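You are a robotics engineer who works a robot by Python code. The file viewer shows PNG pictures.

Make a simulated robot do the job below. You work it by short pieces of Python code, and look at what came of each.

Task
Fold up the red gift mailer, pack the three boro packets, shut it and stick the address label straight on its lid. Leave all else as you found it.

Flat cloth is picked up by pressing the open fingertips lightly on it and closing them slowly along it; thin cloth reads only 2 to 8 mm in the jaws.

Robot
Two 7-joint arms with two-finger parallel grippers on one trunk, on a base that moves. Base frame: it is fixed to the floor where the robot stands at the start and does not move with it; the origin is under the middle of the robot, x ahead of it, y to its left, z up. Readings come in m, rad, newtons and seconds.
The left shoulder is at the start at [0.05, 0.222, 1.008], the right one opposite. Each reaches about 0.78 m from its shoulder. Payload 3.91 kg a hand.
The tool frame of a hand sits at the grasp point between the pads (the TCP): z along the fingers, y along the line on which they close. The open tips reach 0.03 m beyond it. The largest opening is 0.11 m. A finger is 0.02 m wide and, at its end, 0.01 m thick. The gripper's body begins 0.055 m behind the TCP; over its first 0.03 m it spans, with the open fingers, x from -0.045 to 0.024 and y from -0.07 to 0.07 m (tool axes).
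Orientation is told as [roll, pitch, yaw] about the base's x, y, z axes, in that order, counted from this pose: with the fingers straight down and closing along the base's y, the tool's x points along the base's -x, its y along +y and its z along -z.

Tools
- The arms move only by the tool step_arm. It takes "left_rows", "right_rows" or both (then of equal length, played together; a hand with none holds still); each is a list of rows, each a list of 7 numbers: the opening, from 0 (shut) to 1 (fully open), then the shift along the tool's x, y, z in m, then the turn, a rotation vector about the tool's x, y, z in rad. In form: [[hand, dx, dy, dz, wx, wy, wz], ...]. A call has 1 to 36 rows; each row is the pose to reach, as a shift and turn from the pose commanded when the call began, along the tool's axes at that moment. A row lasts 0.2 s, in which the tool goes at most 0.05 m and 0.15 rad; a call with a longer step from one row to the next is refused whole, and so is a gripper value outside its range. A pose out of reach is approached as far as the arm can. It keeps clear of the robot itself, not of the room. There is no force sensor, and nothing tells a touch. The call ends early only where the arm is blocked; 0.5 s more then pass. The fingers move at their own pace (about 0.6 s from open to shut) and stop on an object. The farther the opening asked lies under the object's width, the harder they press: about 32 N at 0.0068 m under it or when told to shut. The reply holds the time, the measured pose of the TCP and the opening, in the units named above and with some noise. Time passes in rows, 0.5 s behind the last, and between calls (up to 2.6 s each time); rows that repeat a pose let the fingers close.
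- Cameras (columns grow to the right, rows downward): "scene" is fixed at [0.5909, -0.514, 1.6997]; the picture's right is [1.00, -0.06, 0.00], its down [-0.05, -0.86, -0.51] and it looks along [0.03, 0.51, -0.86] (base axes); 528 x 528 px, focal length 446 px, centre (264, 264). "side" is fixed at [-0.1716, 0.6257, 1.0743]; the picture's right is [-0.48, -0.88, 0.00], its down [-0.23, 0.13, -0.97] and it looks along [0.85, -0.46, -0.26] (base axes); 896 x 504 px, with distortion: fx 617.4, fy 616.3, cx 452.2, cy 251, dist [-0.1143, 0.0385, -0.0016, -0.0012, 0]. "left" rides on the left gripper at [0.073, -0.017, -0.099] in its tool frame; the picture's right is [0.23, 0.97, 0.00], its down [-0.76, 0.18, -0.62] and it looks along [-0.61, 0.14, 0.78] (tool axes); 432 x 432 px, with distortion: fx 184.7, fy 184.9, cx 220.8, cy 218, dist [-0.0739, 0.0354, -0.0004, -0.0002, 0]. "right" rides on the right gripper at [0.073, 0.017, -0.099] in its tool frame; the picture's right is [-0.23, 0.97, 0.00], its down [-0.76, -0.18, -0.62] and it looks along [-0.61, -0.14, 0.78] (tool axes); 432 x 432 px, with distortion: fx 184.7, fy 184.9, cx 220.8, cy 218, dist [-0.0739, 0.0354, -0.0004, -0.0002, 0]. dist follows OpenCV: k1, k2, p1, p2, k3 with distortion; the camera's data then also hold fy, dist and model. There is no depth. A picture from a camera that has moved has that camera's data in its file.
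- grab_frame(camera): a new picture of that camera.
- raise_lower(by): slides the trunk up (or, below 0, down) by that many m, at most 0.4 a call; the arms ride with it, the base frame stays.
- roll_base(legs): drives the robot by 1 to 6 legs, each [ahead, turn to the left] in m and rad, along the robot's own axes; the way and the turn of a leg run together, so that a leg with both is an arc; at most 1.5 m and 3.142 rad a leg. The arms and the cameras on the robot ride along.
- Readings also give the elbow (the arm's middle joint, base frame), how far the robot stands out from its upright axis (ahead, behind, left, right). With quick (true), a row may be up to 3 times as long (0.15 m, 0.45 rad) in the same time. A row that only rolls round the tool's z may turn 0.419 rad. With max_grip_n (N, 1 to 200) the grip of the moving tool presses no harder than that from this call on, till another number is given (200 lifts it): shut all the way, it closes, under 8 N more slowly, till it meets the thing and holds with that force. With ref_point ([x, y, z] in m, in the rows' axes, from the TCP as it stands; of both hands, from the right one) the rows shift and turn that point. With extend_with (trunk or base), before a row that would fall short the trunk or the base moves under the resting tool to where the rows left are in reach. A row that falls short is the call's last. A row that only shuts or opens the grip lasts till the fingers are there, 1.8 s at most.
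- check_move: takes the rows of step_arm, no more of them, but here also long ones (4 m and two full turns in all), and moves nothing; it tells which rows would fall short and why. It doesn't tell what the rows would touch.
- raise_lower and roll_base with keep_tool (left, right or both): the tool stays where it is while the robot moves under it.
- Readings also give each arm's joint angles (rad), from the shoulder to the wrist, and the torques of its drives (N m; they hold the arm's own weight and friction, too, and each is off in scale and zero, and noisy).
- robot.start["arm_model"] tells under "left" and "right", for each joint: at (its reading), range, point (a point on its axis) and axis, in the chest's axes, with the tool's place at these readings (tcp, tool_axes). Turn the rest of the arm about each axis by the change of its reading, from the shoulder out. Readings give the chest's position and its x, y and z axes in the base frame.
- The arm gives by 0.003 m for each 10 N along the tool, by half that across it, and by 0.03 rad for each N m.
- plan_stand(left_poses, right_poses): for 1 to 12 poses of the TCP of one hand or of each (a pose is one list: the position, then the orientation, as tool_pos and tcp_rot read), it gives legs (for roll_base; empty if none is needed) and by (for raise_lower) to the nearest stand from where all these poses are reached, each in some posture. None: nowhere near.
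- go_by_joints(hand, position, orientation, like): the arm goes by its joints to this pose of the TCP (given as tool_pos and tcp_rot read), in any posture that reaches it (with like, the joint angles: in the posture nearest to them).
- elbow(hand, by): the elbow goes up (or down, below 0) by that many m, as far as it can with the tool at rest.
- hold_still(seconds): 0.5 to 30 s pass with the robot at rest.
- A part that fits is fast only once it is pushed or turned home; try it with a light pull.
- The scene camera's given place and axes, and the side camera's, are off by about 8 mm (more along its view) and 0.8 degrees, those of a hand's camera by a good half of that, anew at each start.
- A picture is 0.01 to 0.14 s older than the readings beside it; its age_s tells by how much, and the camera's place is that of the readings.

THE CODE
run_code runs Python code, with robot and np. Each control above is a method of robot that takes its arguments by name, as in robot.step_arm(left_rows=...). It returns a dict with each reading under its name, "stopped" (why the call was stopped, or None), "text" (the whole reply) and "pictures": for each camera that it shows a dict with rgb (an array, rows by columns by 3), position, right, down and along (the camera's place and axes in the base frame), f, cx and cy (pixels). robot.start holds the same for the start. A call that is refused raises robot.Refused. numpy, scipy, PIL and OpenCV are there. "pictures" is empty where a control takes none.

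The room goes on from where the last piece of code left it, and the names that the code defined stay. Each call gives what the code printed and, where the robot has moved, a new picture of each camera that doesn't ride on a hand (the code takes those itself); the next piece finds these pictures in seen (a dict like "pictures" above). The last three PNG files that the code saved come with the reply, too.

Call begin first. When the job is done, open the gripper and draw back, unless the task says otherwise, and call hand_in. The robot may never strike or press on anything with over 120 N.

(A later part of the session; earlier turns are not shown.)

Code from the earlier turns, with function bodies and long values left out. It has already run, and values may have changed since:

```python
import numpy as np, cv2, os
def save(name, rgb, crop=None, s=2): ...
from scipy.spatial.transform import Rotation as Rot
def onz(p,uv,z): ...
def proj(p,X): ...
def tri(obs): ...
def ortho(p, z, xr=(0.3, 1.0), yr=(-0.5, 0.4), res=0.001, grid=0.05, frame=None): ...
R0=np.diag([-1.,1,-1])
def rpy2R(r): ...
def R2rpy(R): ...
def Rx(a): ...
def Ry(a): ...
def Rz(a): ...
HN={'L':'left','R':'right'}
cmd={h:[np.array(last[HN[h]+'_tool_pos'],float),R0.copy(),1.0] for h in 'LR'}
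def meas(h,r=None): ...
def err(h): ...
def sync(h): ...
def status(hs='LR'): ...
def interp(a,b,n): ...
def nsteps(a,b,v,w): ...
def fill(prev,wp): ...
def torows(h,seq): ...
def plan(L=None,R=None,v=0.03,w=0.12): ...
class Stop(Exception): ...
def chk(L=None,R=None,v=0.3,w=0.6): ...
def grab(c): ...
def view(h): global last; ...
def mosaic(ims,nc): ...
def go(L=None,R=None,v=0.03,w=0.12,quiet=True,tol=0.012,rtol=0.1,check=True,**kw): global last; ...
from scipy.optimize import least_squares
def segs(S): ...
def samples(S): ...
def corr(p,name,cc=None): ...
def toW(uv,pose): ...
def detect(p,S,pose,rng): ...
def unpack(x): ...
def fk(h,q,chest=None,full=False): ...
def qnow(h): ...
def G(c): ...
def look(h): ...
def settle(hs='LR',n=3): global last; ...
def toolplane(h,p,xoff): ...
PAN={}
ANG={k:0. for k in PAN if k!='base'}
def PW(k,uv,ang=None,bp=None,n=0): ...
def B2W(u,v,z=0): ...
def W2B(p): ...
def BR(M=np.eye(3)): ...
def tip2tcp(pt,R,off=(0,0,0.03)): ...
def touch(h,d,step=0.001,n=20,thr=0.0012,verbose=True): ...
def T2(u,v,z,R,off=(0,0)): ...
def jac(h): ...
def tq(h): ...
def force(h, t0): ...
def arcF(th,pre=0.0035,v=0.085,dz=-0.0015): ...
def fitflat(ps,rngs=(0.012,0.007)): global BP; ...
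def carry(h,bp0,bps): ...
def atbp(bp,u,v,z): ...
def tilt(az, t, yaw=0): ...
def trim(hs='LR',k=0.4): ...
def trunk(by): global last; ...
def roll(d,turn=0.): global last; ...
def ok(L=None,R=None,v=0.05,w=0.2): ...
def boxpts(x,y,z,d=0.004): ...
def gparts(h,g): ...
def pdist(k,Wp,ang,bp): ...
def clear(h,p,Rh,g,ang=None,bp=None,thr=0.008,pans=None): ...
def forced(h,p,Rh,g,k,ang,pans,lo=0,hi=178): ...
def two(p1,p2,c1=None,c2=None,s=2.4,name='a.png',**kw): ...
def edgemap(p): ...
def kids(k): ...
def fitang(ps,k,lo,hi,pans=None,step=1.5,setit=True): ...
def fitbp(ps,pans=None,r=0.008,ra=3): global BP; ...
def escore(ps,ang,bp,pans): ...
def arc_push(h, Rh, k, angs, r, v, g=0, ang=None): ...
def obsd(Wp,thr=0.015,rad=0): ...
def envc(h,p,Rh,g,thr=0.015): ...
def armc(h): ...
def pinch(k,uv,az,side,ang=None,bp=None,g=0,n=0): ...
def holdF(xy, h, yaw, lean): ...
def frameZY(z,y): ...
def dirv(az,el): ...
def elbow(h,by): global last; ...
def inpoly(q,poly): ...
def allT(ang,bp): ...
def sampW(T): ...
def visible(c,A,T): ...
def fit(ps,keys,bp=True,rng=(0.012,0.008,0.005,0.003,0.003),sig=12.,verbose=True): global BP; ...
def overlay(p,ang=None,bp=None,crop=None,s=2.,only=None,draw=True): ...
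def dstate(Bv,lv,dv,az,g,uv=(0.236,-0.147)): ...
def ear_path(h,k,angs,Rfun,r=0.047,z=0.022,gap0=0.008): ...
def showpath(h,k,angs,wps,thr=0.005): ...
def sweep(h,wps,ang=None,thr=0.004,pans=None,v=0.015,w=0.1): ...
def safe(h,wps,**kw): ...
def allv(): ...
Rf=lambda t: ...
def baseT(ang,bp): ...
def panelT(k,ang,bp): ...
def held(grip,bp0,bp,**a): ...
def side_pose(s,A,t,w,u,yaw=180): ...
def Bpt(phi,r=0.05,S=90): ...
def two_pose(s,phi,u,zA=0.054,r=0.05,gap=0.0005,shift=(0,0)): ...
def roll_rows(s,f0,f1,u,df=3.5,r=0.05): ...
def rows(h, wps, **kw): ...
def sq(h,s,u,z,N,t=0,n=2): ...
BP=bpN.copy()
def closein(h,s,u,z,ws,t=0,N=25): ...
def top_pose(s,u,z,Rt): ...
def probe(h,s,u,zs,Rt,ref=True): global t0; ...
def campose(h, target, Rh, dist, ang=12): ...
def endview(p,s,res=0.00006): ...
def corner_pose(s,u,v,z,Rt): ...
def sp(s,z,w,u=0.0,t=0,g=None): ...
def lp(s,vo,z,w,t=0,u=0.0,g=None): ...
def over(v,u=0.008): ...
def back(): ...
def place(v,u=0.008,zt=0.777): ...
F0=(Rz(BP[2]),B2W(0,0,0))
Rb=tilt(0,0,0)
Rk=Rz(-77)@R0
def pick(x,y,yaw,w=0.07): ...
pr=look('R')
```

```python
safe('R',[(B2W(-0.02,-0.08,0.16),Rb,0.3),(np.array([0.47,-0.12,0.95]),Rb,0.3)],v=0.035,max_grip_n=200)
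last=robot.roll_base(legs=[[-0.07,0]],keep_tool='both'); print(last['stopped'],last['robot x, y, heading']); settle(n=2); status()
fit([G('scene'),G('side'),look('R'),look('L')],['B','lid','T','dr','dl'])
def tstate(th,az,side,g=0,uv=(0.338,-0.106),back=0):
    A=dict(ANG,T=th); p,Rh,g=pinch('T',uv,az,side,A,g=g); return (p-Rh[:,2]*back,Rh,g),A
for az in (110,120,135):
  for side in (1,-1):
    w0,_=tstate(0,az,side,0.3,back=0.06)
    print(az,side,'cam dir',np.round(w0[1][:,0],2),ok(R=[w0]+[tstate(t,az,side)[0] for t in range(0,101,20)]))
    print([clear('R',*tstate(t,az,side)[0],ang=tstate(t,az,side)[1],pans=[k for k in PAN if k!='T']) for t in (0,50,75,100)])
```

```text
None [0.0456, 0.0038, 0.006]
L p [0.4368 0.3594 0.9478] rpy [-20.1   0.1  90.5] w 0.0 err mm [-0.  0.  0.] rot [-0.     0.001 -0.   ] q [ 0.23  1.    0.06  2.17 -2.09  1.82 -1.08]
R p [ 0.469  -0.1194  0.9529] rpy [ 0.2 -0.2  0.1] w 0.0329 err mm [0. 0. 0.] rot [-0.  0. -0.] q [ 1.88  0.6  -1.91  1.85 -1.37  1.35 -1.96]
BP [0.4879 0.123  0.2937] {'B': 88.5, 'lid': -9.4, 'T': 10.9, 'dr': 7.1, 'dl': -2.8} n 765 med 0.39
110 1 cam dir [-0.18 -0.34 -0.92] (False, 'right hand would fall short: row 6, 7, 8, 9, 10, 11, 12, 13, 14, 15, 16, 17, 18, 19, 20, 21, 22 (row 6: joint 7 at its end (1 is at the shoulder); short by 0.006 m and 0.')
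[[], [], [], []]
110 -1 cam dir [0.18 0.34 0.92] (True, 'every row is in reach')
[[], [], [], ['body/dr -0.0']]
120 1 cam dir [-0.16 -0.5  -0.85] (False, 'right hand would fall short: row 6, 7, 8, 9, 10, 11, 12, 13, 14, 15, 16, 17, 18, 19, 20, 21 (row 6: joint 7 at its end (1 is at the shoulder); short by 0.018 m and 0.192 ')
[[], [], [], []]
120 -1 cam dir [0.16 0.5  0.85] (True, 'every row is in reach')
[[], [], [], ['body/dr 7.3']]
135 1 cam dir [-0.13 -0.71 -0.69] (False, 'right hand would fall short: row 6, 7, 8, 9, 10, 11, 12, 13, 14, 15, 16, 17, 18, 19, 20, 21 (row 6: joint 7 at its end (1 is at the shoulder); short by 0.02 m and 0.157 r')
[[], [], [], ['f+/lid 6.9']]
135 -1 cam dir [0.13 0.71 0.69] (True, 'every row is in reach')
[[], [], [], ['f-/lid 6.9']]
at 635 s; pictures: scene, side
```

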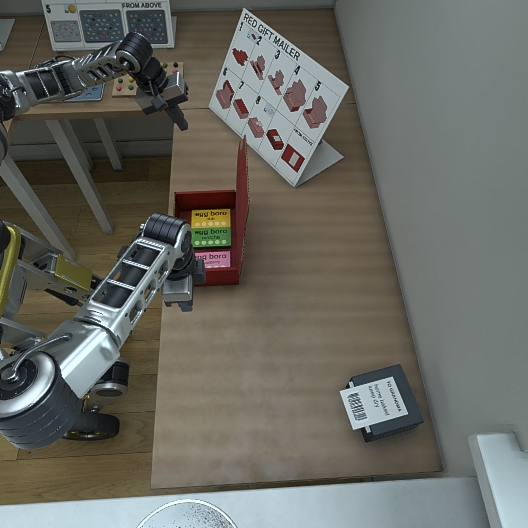

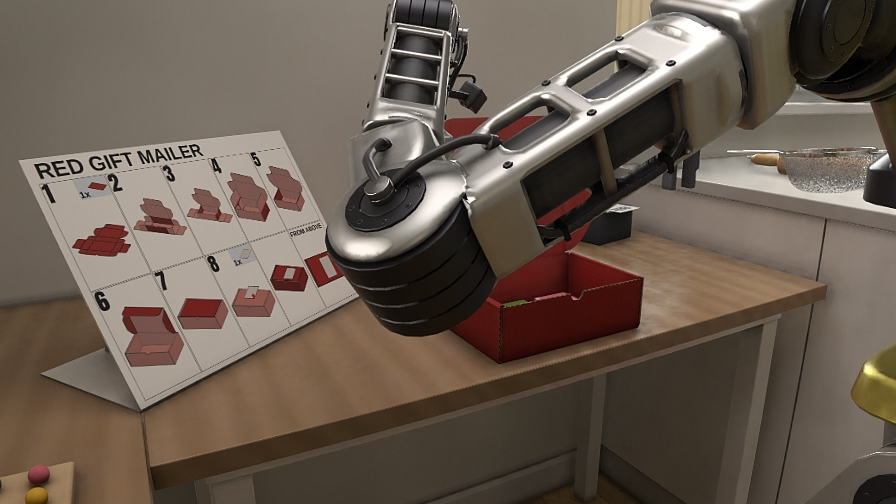

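```python
ANG.update(B=87.8,lid=-5.5,T=0,dr=2,dl=0)
elbow('L',0.2)
w0,_=tstate(0,125,-1,0.4,back=0.09)
print(w0[0]); 
safe('R',[(np.array([0.52,-0.13,1.0]),Rot.from_matrix([cmd['R'][1],w0[1]]).mean().as_matrix(),0.4),w0],v=0.035)
ps=allv(); fit(ps,['B','lid','T','dr','dl'])
save('a.png',overlay(ps[3],s=2),None,1); save('b.png',np.hstack([overlay(ps[2],s=1.5),overlay(ps[1],crop=(370,90,694,414),s=2)]),None,1)
```

```text
None ('elbow', array([0.131, 0.519, 1.127]), [])
[ 0.6004 -0.0562  1.0519]
BP [ 0.4882  0.1232 -0.1941] {'B': 91.9, 'lid': -12.7, 'T': 4.1, 'dr': 3.1, 'dl': -2.8} n 998 med 0.51
at 643 s; pictures: scene, side, a.png, b.png
```

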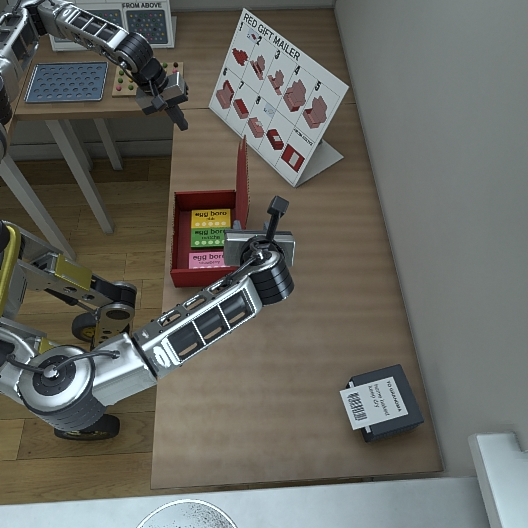

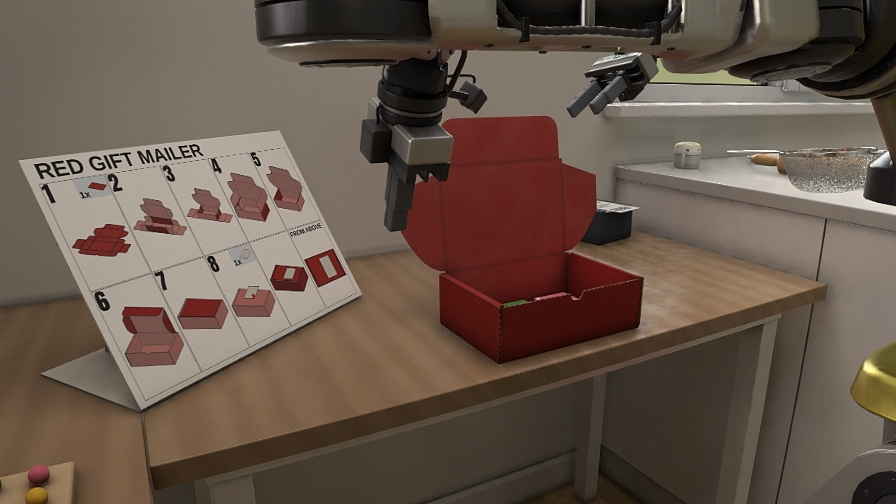

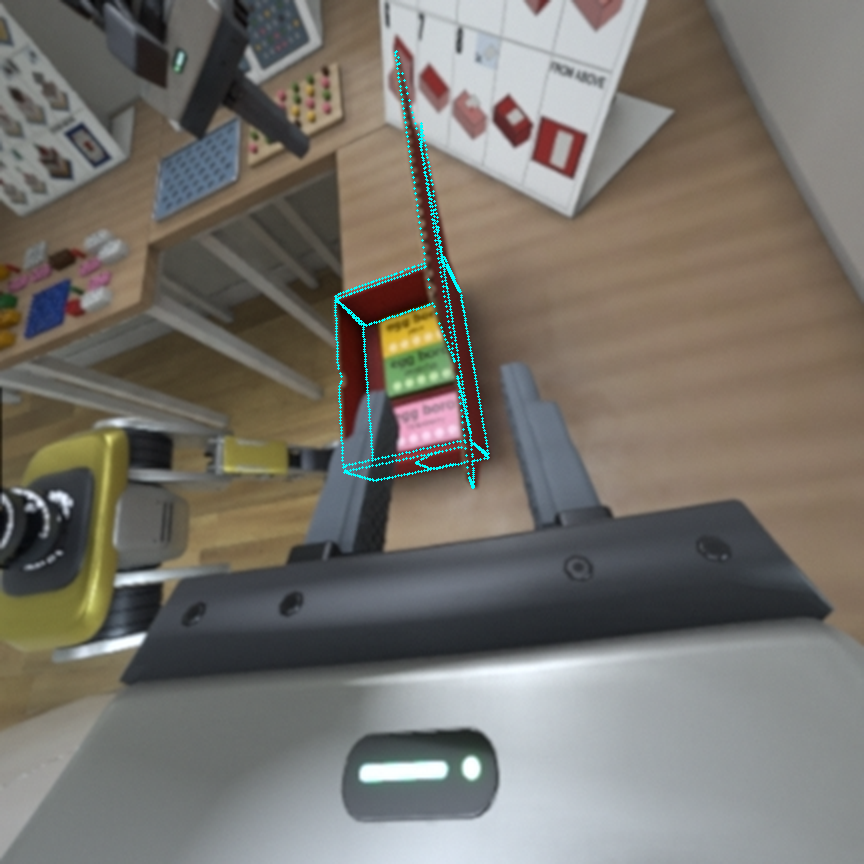

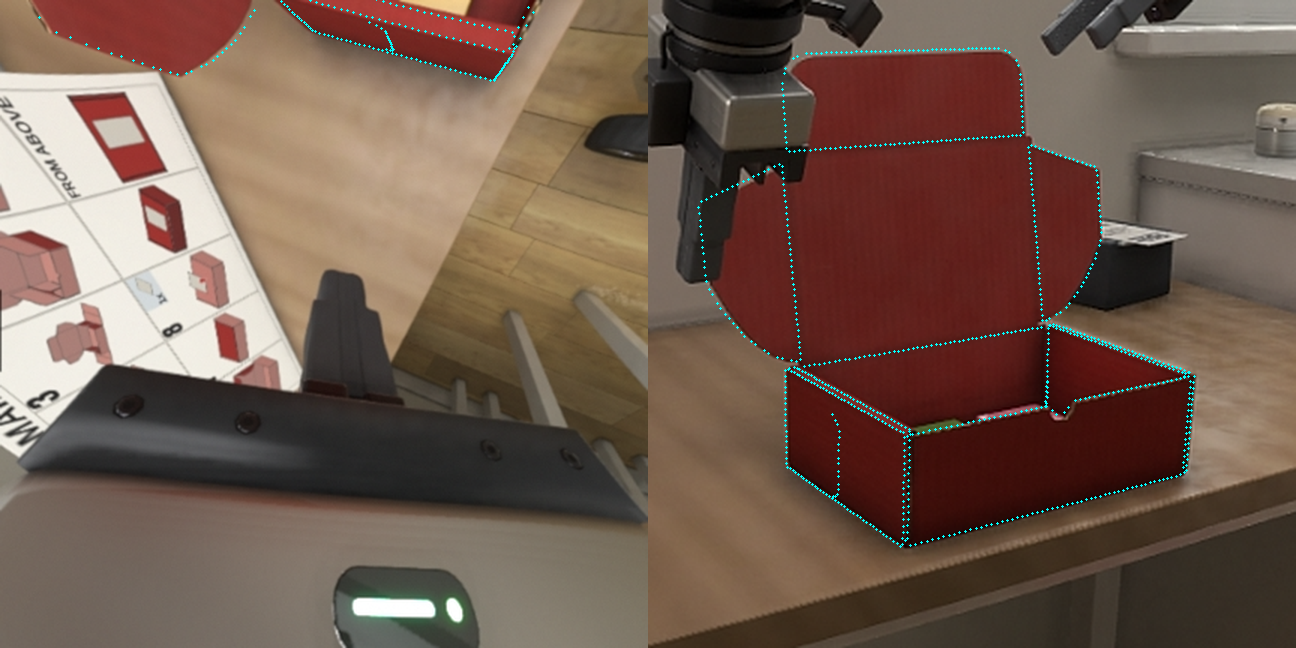

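```python
ANG.update(B=89.0,lid=-8,T=2,dr=1,dl=0,eBl=90,eBr=90,eFl=90,eFr=90,Sl=90,Sr=90,Mr=90,Ir=90)
fit(ps,['lid','T','dr','dl'],rng=(0.005,0.003,0.003))
T0=ANG['T']
go(R=[tstate(T0,125,-1,0.3,back=0.04)[0],tstate(T0,125,-1,0.25)[0]],v=0.02); status('R')
pr=look('R'); save('a.png',overlay(pr,s=2),None,1)
go(R=[tstate(T0,125,-1,0)[0]]*3,max_grip_n=20); go(R=[(None,None,0)]); status('R')
t0=tq('R')
go(R=[tstate(t,125,-1,0)[0] for t in np.arange(T0+6,52,6)],v=0.02,w=0.1); status('R'); print(force('R',t0))
ANG['T']=50
ps=allv(); fit(ps,['lid','T'])
save('b.png',np.hstack([overlay(ps[3],s=1.5),overlay(ps[1],crop=(370,90,694,414),s=2)]),None,1)
```

```text
BP [ 0.4881  0.1231 -0.2334] {'lid': -8.8, 'T': 4.0, 'dr': 4.4, 'dl': 0.2} n 968 med 0.49
R p [0.5952 0.016  0.9986] rpy [-10.1  54.4 -98.3] w 0.0272 err mm [ 0.2 -0.7 -1.5] rot [-0.003  0.001  0.004] q [ 1.6   0.39 -1.72  1.14 -0.59  0.96 -1.12]
R p [0.5951 0.016  0.9985] rpy [-10.2  54.4 -98.3] w 0.0026 err mm [ 0.1 -0.7 -1.6] rot [-0.002  0.002  0.005] q [ 1.6   0.39 -1.72  1.13 -0.59  0.97 -1.12]
R p [0.5686 0.0179 0.9939] rpy [ 51.5  41.5 -50.2] w 0.0026 err mm [0.1 1.1 1. ] rot [-0.002  0.005  0.003] q [ 1.73  0.59 -1.93  1.69 -1.01  0.23 -1.23]
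[ 5.5185  2.9794 -7.1351]
BP [ 0.5001  0.1243 -0.0576] {'lid': -4.1, 'T': 44.9} n 920 med 0.48
at 650 s; pictures: scene, side, a.png, b.png
```

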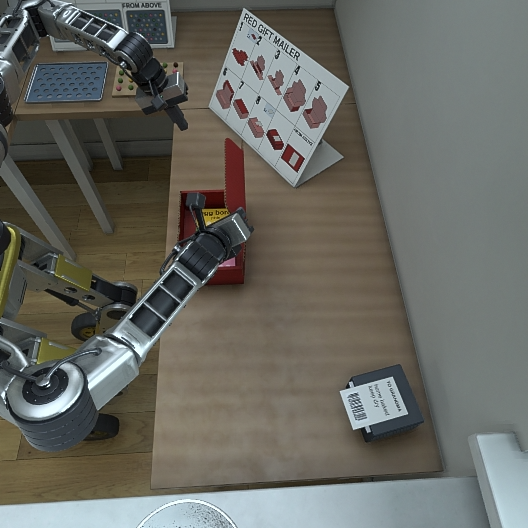

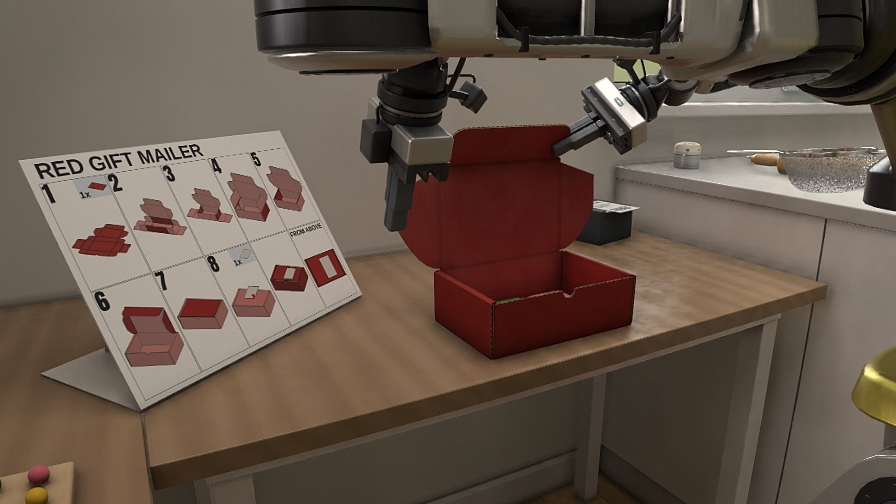

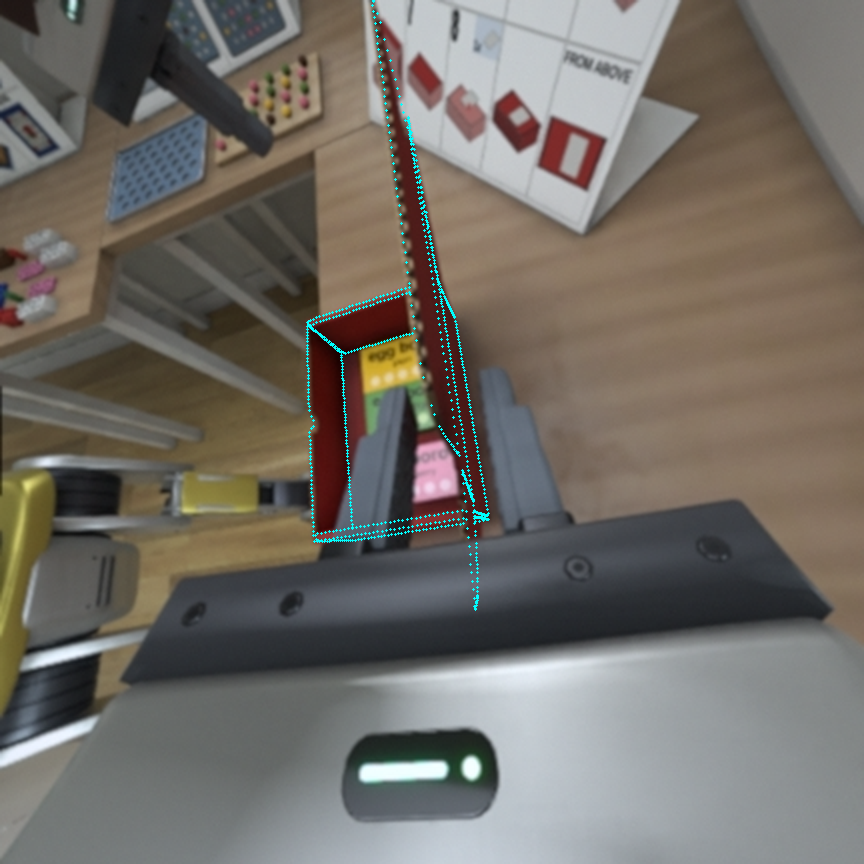

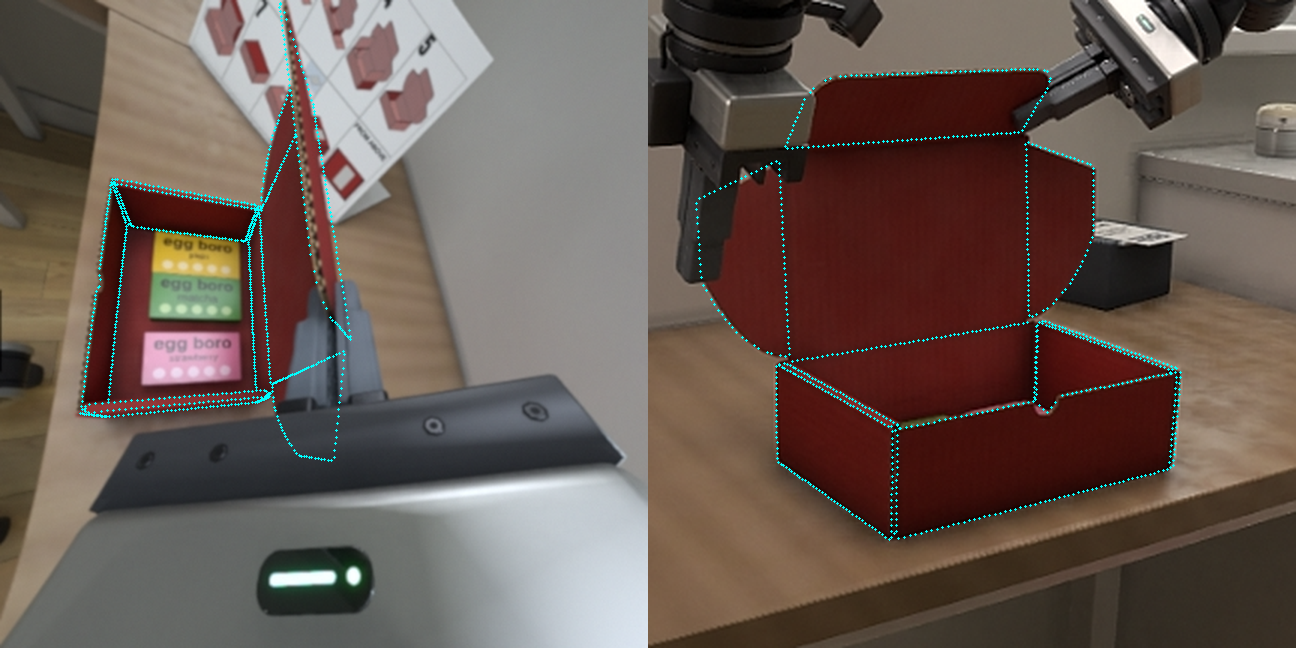

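```python
def about(pose,c,ax,deg):
    M=Rot.from_rotvec(np.array(ax)/np.linalg.norm(ax)*np.radians(deg)).as_matrix(); return (c+M@(pose[0]-c),M@pose[1],pose[2])
def crease(k,ang=None):
    par,pt,dr_,_=PAN[k]; T=panelT(par,ang or ANG,BP)
    return T[:3,:3]@np.array([pt[0],pt[1],0])+T[:3,3], T[:3,:3]@np.array([dr_[1],-dr_[0],0.])
c,ax=crease('T'); print(c,ax)
P0=tuple(cmd['R'])
wp=[about(P0,c,ax,d) for d in np.linspace(6,52,9)]
print(ok(R=wp))
go(R=wp,v=0.02,w=0.1); status('R')
ANG['T']=96
ps=allv(); fit(ps,['lid','T'])
save('b.png',np.hstack([overlay(ps[3],s=1.5),overlay(ps[1],crop=(370,90,694,414),s=2)]),None,1)
```

```text
[0.5914 0.1242 0.9636] [-0.001 -1.     0.   ]
(True, 'every row is in reach')
R p [0.5533 0.0178 0.9649] rpy [ 89.1   1.7 -34.8] w 0.0026 err mm [-0.9  1.   1.2] rot [0.002 0.002 0.007] q [ 1.62  0.54 -2.21  1.81 -1.13 -0.67 -1.99]
BP [ 0.5013  0.124  -0.3047] {'lid': -3.2, 'T': 94.8} n 839 med 0.49
at 654 s; pictures: scene, side, b.png
```

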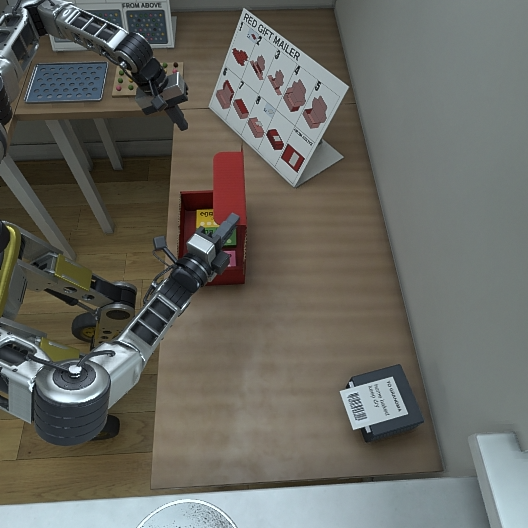

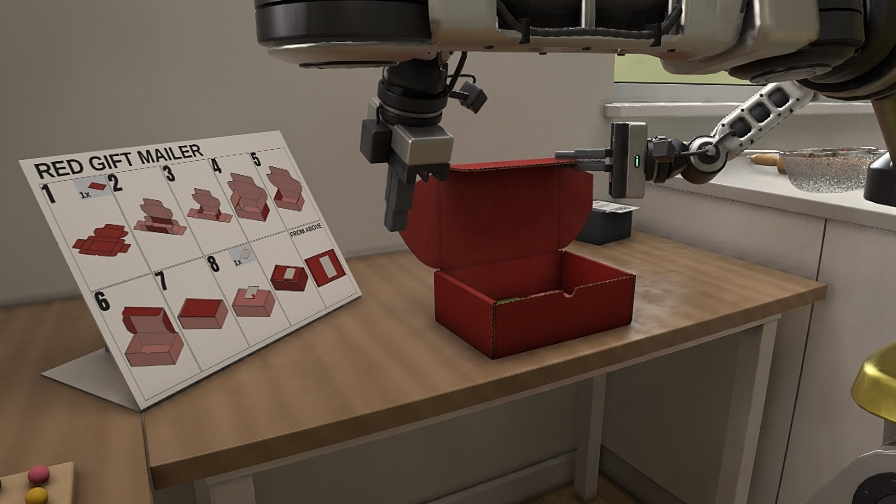

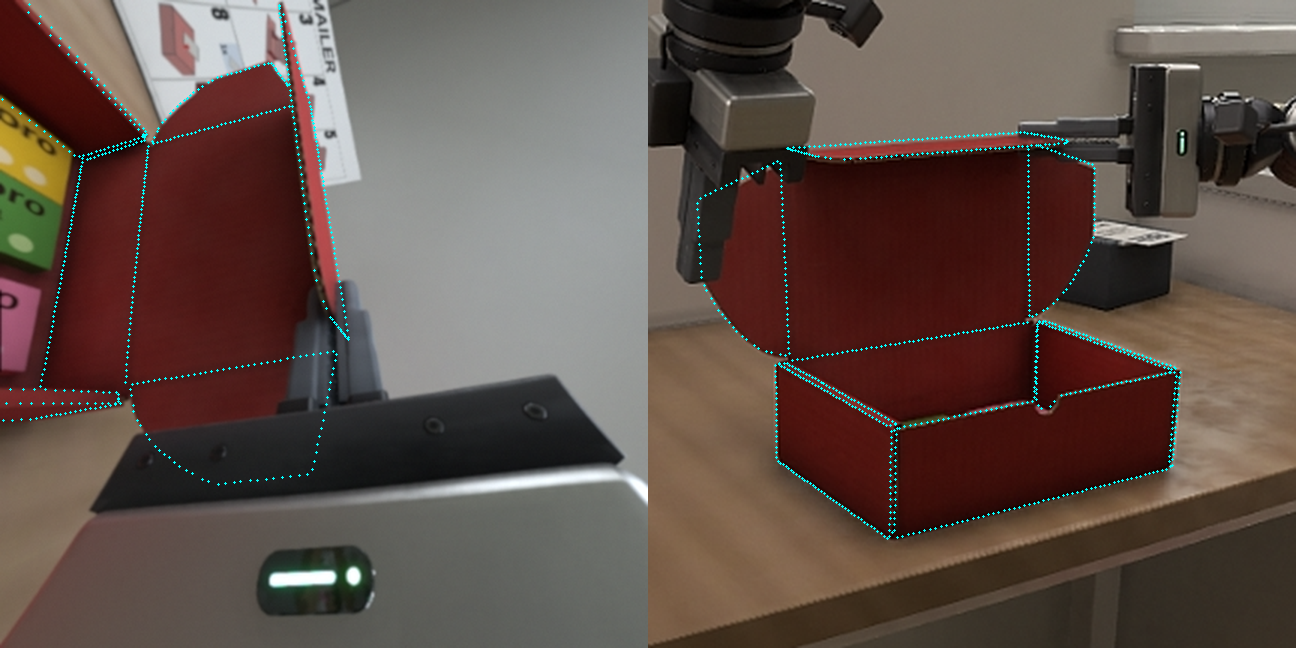

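```python
c,ax=crease('T'); P0=tuple(cmd['R'])
go(R=[about(P0,c,ax,-d) for d in np.linspace(6,37,6)],v=0.02,w=0.1)
go(R=[(None,None,0.3)]*3,max_grip_n=200)
p,Rh,g=cmd['R']
go(R=[(p-Rh[:,2]*0.07,Rh,g)],v=0.02); status('R')
ANG.update(T=57,lid=-7)
ps=allv(); fit(ps,['lid','T','dr','dl'])
save('b.png',np.hstack([overlay(ps[3],s=1.5),overlay(ps[1],crop=(370,90,694,414),s=2)]),None,1)
def dpose(h,A,az,g=0,uv=(0.272,0.159),back=0,n=0):
    s=1 if h=='L' else -1
    k='dl' if h=='L' else 'dr'
    for side in (1,-1):
        p,Rh,_=pinch(k,(uv[0],s*uv[1]),180+s*az,side,A,g=g,n=n)
        if Rh[:,0]@panelT(k,A,BP)[:3,0]>0: return (p-Rh[:,2]*back,Rh,g)
def pose6(P):
    return list(P[0])+list(Rot.from_matrix(P[1]@R0.T).as_euler('xyz'))
for az in (35,42,50):
  for d,l in ((0,-7),(45,-7),(92,-7),(92,20),(92,42),(92,52)):
    A=dict(ANG,dl=d,dr=d,lid=l)
    print(az,d,l,[clear(h,*dpose(h,A,az,g=0.1),ang=A,pans=[k for k in PAN if k not in('dl','dr')],thr=0.012) for h in 'LR'],np.round(dpose('L',A,az)[0],3))
```

```text
R p [ 0.5297 -0.0413  1.0094] rpy [ 65.3  31.  -42.1] w 0.0331 err mm [-0.  -0.8 -0.6] rot [-0.002  0.001  0.002] q [ 1.9   0.8  -2.16  1.99 -0.79 -0.06 -1.68]
BP [ 0.5021  0.1234 -0.0676] {'lid': -5.8, 'T': 61.1, 'dr': 5.5, 'dl': -2.6} n 983 med 0.52
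35 0 -7 [[], []] [0.597 0.282 0.935]
35 45 -7 [[], []] [0.561 0.267 0.94 ]
35 92 -7 [['body/T 1.9'], ['body/T 1.9']] [0.546 0.229 0.943]
35 92 20 [['body/T 1.9'], ['body/T 1.9']] [0.491 0.229 0.913]
35 92 42 [['body/T 1.9'], ['body/T 1.9']] [0.461 0.229 0.873]
35 92 52 [['body/T 1.9'], ['body/T 1.9']] [0.453 0.229 0.851]
42 0 -7 [[], []] [0.597 0.282 0.935]
42 45 -7 [[], []] [0.561 0.267 0.94 ]
42 92 -7 [['body/T 9.2'], ['body/T 9.2']] [0.546 0.229 0.943]
42 92 20 [['body/T 9.2'], ['body/T 9.2']] [0.491 0.229 0.913]
42 92 42 [['body/T 9.2'], ['body/T 9.2']] [0.461 0.229 0.873]
42 92 52 [['body/T 9.2'], ['body/T 9.2']] [0.453 0.229 0.851]
50 0 -7 [[], []] [0.597 0.282 0.935]
50 45 -7 [[], []] [0.561 0.267 0.94 ]
50 92 -7 [[], []] [0.546 0.229 0.943]
50 92 20 [[], []] [0.491 0.229 0.913]
50 92 42 [[], []] [0.461 0.229 0.873]
50 92 52 [[], []] [0.453 0.229 0.851]
at 659 s; pictures: scene, side, b.png
```

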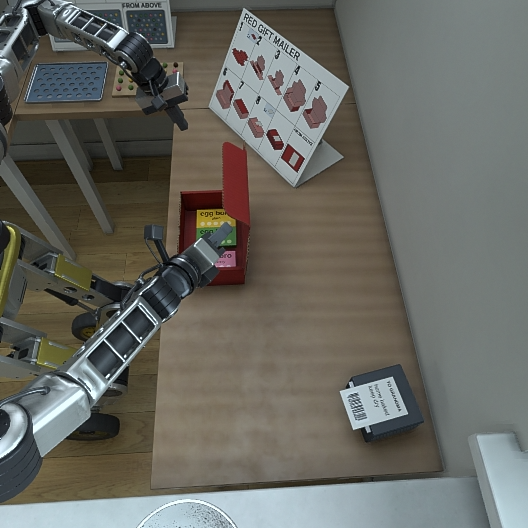

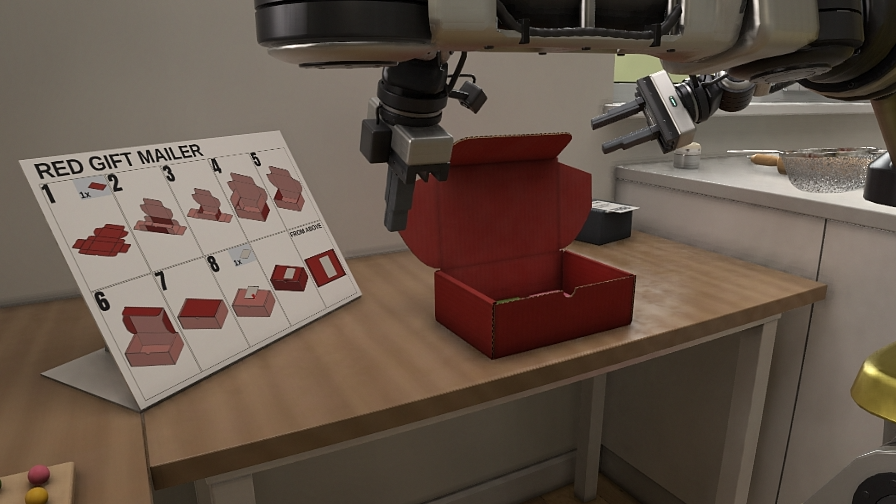

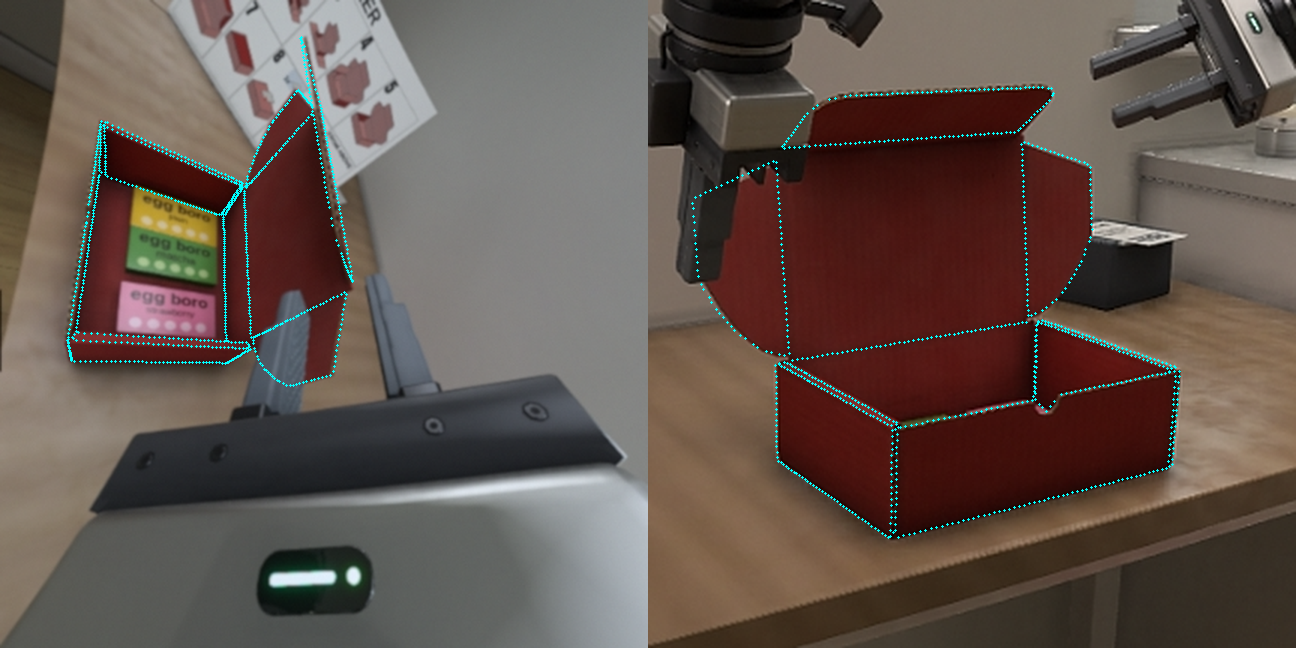

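```python
AZ=43
def dpath(states,g=0,back=0):
    L=[];R=[]
    for dl,dr,l in states:
        A=dict(ANG,dl=dl,dr=dr,lid=l); L.append(dpose('L',A,AZ,g=g,back=back)); R.append(dpose('R',A,AZ,g=g,back=back))
    return L,R
l0=ANG['lid']
S1=[(d,d,l0) for d in np.linspace(0,92,10)]; S2=[(92,92,l) for l in np.linspace(l0,46,7)[1:]]
La,Ra=dpath([(0,2,l0)],0.3,0.06)
L1,R1=dpath(S1); L2,R2=dpath(S2)
print(ok(L=La+L1+L2),ok(R=Ra+R1+R2))
r=robot.plan_stand(left_poses=[pose6(P) for P in La+L1[::3]+L2[1::2]],right_poses=[pose6(P) for P in Ra+R1[::3]+R2[1::2]]); print(r['text'])
print(ok(L=La+L1+L2,R=Ra+R1+R2))
print(sweep('L',La),sweep('R',Ra), envc('L',*La[0]))
```

```text
(False, 'left hand would fall short: row 19, 20, 21, 22 (row 19: joint 5 at its end (1 is at the shoulder); short by 0.017 m and 0.14 rad; another posture of the arm reaches the l') (True, 'every row is in reach')
legs: [[0.0, 0.785], [0.1061, 0.0], [0.0, -0.785]]
by: 0.0
(False, 'left hand would fall short: row 20, 21, 22, 23 (row 20: joint 5 at its end (1 is at the shoulder); short by 0.017 m and 0.14 rad; another posture of the arm reaches the l')
True True []
at 659 s; pictures: scene, side
```

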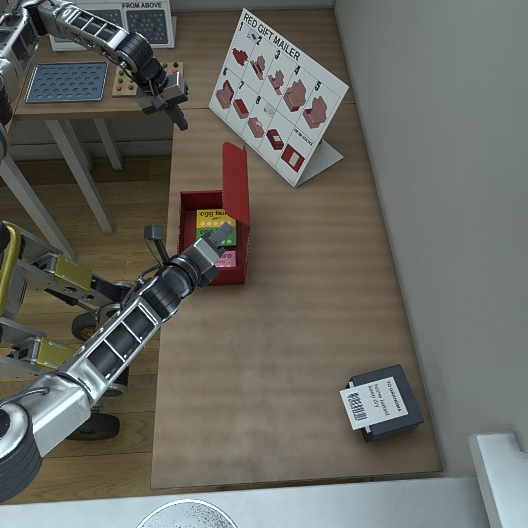

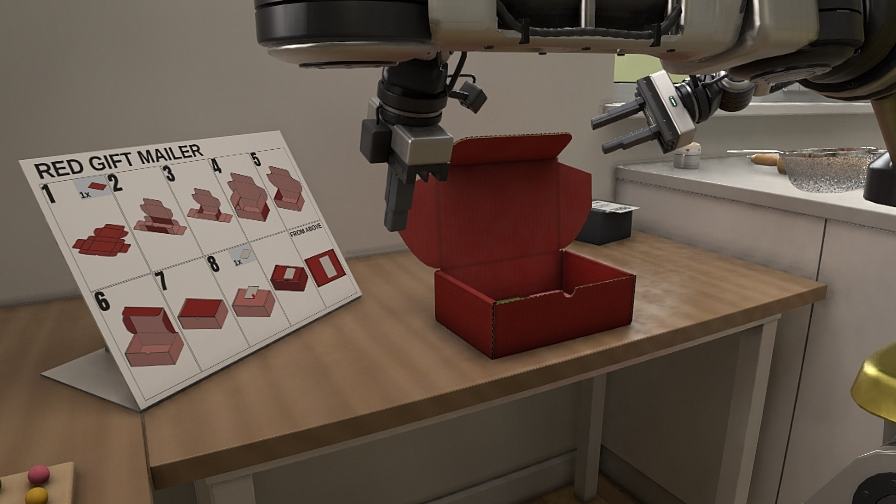

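```python
RNG={h:np.array(robot.start['arm_model'][HN[h]]['range']) for h in 'LR'}
print(RNG['R'])
def ik(h,P,q0,qref=None,wreg=0.003,lim=True):
    qref=q0 if qref is None else qref
    def res(q):
        o=fk(h,q,full=True); p,Rm=o[0],o[1]
        return np.r_[(p-P[0])*5,Rot.from_matrix(Rm@P[1].T).as_rotvec(),wreg*(q-qref)]
    lo,hi=(RNG[h][:,0]+0.03,RNG[h][:,1]-0.03) if lim else (-9*np.ones(7),9*np.ones(7))
    s=least_squares(res,np.clip(q0,lo+1e-3,hi-1e-3),bounds=(lo,hi)); return s.x,np.linalg.norm(s.fun[:6])
q=qnow('L'); print(q)
for P in La+L1[::3]+L2:
    q,e=ik('L',P,q,lim=False); print(np.round(q,2),round(e,4),fk('L',q,full=True)[2][3].round(3))
```

```text
[[-1.1519  2.9671]
 [-0.4014  2.5656]
 [-2.5656  2.5656]
 [ 0.0349  2.5133]
 [-2.8623  2.8623]
 [-2.0071  2.0071]
 [-3.002   3.002 ]]
[ 1.349  1.515 -1.358  2.173 -1.806  1.293 -0.878]
[ 1.38  0.69 -1.06  0.64 -1.21  1.81 -1.5 ] 0.0001 [0.334 0.401 1.095]
[ 1.25  0.72 -1.06  0.84 -1.19  1.67 -1.42] 0.0 [0.323 0.407 1.065]
[ 1.09  1.05 -1.04  1.5  -1.3   1.17 -0.71] 0.0 [0.245 0.474 1.064]
[ 1.01  1.14 -1.02  1.91 -1.86  1.04  0.24] 0.0 [0.221 0.487 1.065]
[ 1.03  0.94 -1.05  2.06 -2.36  1.45  1.02] 0.0 [0.264 0.453 1.041]
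[ 0.93  1.02 -1.07  2.2  -2.57  1.36  1.14] 0.0 [0.239 0.468 1.035]
[ 0.81  1.08 -1.1   2.31 -2.85  1.28  1.28] 0.0 [0.216 0.477 1.029]
[ 0.67  1.11 -1.15  2.36 -3.18  1.23  1.42] 0.0 [0.195 0.482 1.019]
[ 0.54  1.12 -1.2   2.35 -3.53  1.19  1.58] 0.0 [0.178 0.483 1.008]
[ 0.43  1.09 -1.26  2.28 -3.88  1.19  1.75] 0.0 [0.166 0.479 0.993]
[ 0.36  1.04 -1.32  2.16 -4.18  1.23  1.92] 0.0 [0.16  0.471 0.976]
at 659 s; pictures: none, as the robot has not moved
```

```python
ch0=np.array(last['chest position'])
def track(h,Ps,q,d,marg=0.15):
    out=[]
    for P in Ps:
        Pq=(P[0]-d,P[1]); 
        def res(x):
            o=fk(h,x); 
            return np.r_[(o[0]-Pq[0])*5,Rot.from_matrix(o[1]@Pq[1].T).as_rotvec(),0.003*(x-q)]
        lo,hi=RNG[h][:,0]+marg,RNG[h][:,1]-marg
        s=least_squares(res,np.clip(q,lo+1e-3,hi-1e-3),bounds=(lo,hi),max_nfev=40); q=s.x
        out.append((q,np.linalg.norm(s.fun[:6]),fk(h,q,full=True)[2][3]+d))
    return out
Ps=La+L1[::3]+L2
for d in [(0,0,0),(0,0,-0.1),(-0.03,0,-0.12),(0,0.12,0),(0,0.12,-0.08),(0,0,-0.18)]:
    o=track('L',Ps,qnow('L'),np.array(d))
    print(d,'err',np.round([x[1] for x in o],2),'\n   q',np.round(o[-1][0],2),'elb',o[-1][2].round(2),o[-3][2].round(2),o[-5][2].round(2))
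```

```text
(0, 0, 0) err [0.   0.   0.   0.   0.   0.   0.06 0.22 0.37 0.49 0.6 ] 
   q [ 1.72  0.35 -2.42  2.24 -2.71  1.86  2.51] elb [0.38 0.32 1.16] [0.33 0.39 1.2 ] [0.26 0.47 1.15]
(0, 0, -0.1) err [0.   0.   0.   0.   0.   0.   0.01 0.14 0.28 0.4  0.48] 
   q [ 1.96  0.4  -2.42  2.36 -2.71  1.86  2.47] elb [0.36 0.33 1.12] [0.27 0.44 1.13] [0.24 0.49 1.06]
(-0.03, 0, -0.12) err [0.08 0.   0.   0.   0.   0.   0.   0.01 0.16 0.32 0.44] 
   q [ 2.04  0.44 -2.42  2.36 -2.71  1.81  2.42] elb [0.32 0.34 1.12] [0.22 0.47 1.08] [0.21 0.45 1.14]
(0, 0.12, 0) err [0.   0.   0.   0.   0.   0.   0.   0.05 0.15 0.25 0.38] 
   q [ 1.69  0.03 -2.42  2.12 -2.71  1.86  2.6 ] elb [0.39 0.34 1.15] [0.39 0.37 1.19] [0.35 0.5  1.13]
(0, 0.12, -0.08) err [0.   0.   0.   0.   0.   0.   0.   0.   0.04 0.12 0.25] 
   q [ 1.93  0.08 -2.42  2.32 -2.71  1.86  2.62] elb [0.38 0.35 1.14] [0.36 0.4  1.18] [0.34 0.51 1.02]
(0, 0, -0.18) err [0.06 0.   0.   0.   0.   0.   0.   0.11 0.26 0.38 0.46] 
   q [ 2.12  0.41 -2.42  2.36 -2.71  1.86  2.43] elb [0.34 0.33 1.08] [0.23 0.48 1.02] [0.2  0.46 1.11]
at 659 s; pictures: none, as the robot has not moved
```

```python
La,Ra=dpath([(0,3,l0)],0.3,0.06)
print(sweep('L',La),sweep('R',Ra))
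go(L=La,R=Ra,v=0.03); status(); print(armc('L'),armc('R'))
ps=allv(); fit(ps,['lid','T','dr','dl'])
save('b.png',np.hstack([overlay(ps[2],s=2),overlay(ps[3],s=2)]),None,1)
```

```text
True True
L p [0.6014 0.3235 0.9809] rpy [ 9.3 42.7 96.5] w 0.0328 err mm [1.3 0.3 1.7] rot [-0.002 -0.001  0.004] q [ 1.44  0.7  -1.23  0.61 -1.08  1.78 -1.54]
R p [ 0.5947 -0.0753  0.9794] rpy [ -9.1  42.5 -99. ] w 0.0331 err mm [-0.1  1.2 -0.4] rot [ 0.003 -0.002  0.004] q [ 1.87  0.47 -2.18  1.19 -0.34  1.   -1.26]
('elbow', array([0.335, 0.401, 1.106]), []) ('elbow', array([ 0.364, -0.339,  1.199]), [])
BP [ 0.5034  0.1229 -0.1227] {'lid': -5.3, 'T': 60.9, 'dr': 4.6, 'dl': -0.0} n 1058 med 0.41
at 662 s; pictures: scene, side, b.png
```

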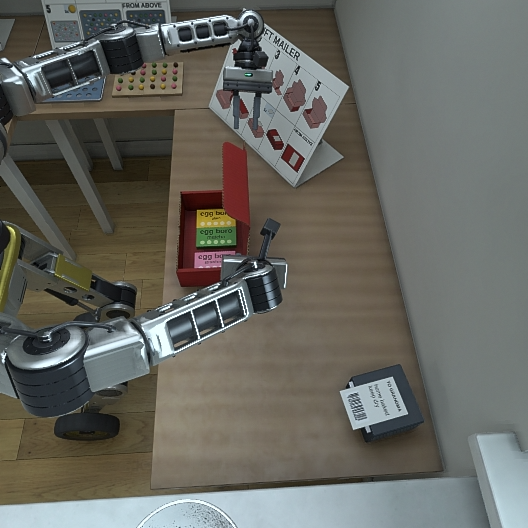

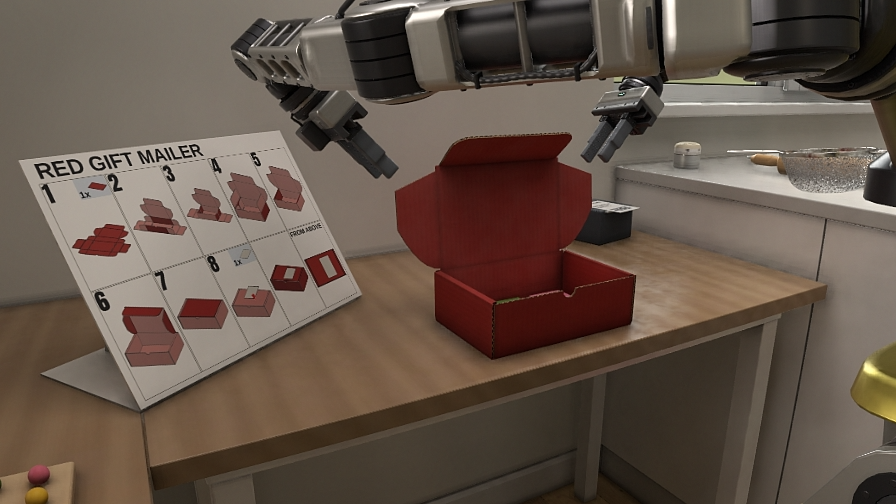

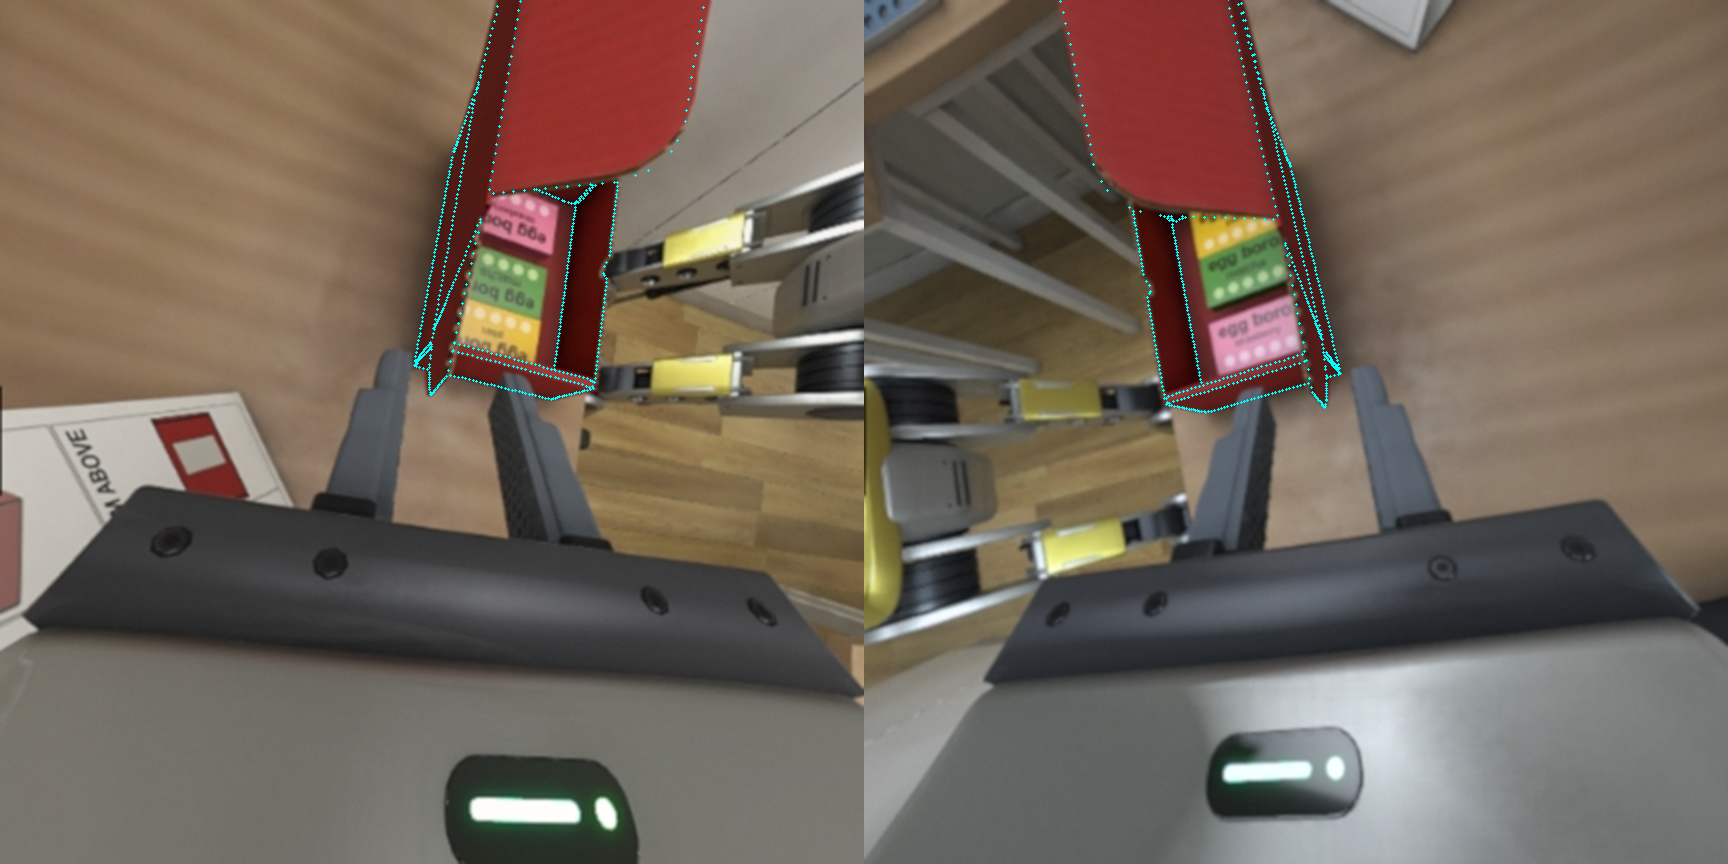

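```python
l0=ANG['lid']; dl0,dr0=ANG['dl'],ANG['dr']
L_,R_=dpath([(dl0,dr0,l0)],0.22,0.0)
go(L=L_,R=R_,v=0.015)
L_,R_=dpath([(dl0,dr0,l0)],0.0,0.0)
go(L=L_*3,R=R_*3,max_grip_n=8); last=robot.hold_still(seconds=1.0); status()
tL,tR=tq('L'),tq('R')
L_,R_=dpath([(d,d,l0) for d in np.linspace(9,45,5)])
go(L=L_,R=R_,v=0.02,w=0.1); status(); print(force('L',tL),force('R',tR))
ANG.update(dl=45,dr=45)
ps=allv(); fit(ps,['lid','T','dr','dl'])
save('b.png',np.hstack([overlay(ps[2],s=2),overlay(ps[3],s=2)]),None,1)
```

```text
L p [0.5961 0.2816 0.9381] rpy [ 8.4 42.7 95.6] w 0.0027 err mm [ 1.  -0.1  2.3] rot [ 0.    -0.002  0.   ] q [ 1.32  0.74 -1.22  0.83 -1.07  1.61 -1.45]
R p [ 0.5913 -0.0357  0.9359] rpy [  -8.3   42.3 -100.3] w 0.003 err mm [ 1.   0.4 -0.3] rot [ 0.001 -0.002  0.   ] q [ 1.78  0.39 -2.18  1.21 -0.36  0.85 -1.22]
L p [0.5591 0.2665 0.9411] rpy [  5.5  38.7 138. ] w 0.003 err mm [ 0.4 -0.2  1.3] rot [-0.001 -0.005 -0.008] q [ 1.27  1.17 -1.33  1.72 -1.41  0.92 -0.33]
R p [ 0.5586 -0.0216  0.9394] rpy [  -5.7   38.6 -138.6] w 0.003 err mm [ 0.6 -0.6 -0.4] rot [ 0.002 -0.002  0.004] q [ 2.19  0.21 -2.57  1.77 -1.27  0.1   0.55]
[ 3.7505  0.4705 -6.1004] [ 5.9476  0.9262 -6.3954]
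BP [0.5014 0.1214 0.1426] {'lid': -6.3, 'T': 61.2, 'dr': 39.6, 'dl': 43.9} n 887 med 0.41
at 669 s; pictures: scene, side, b.png
```

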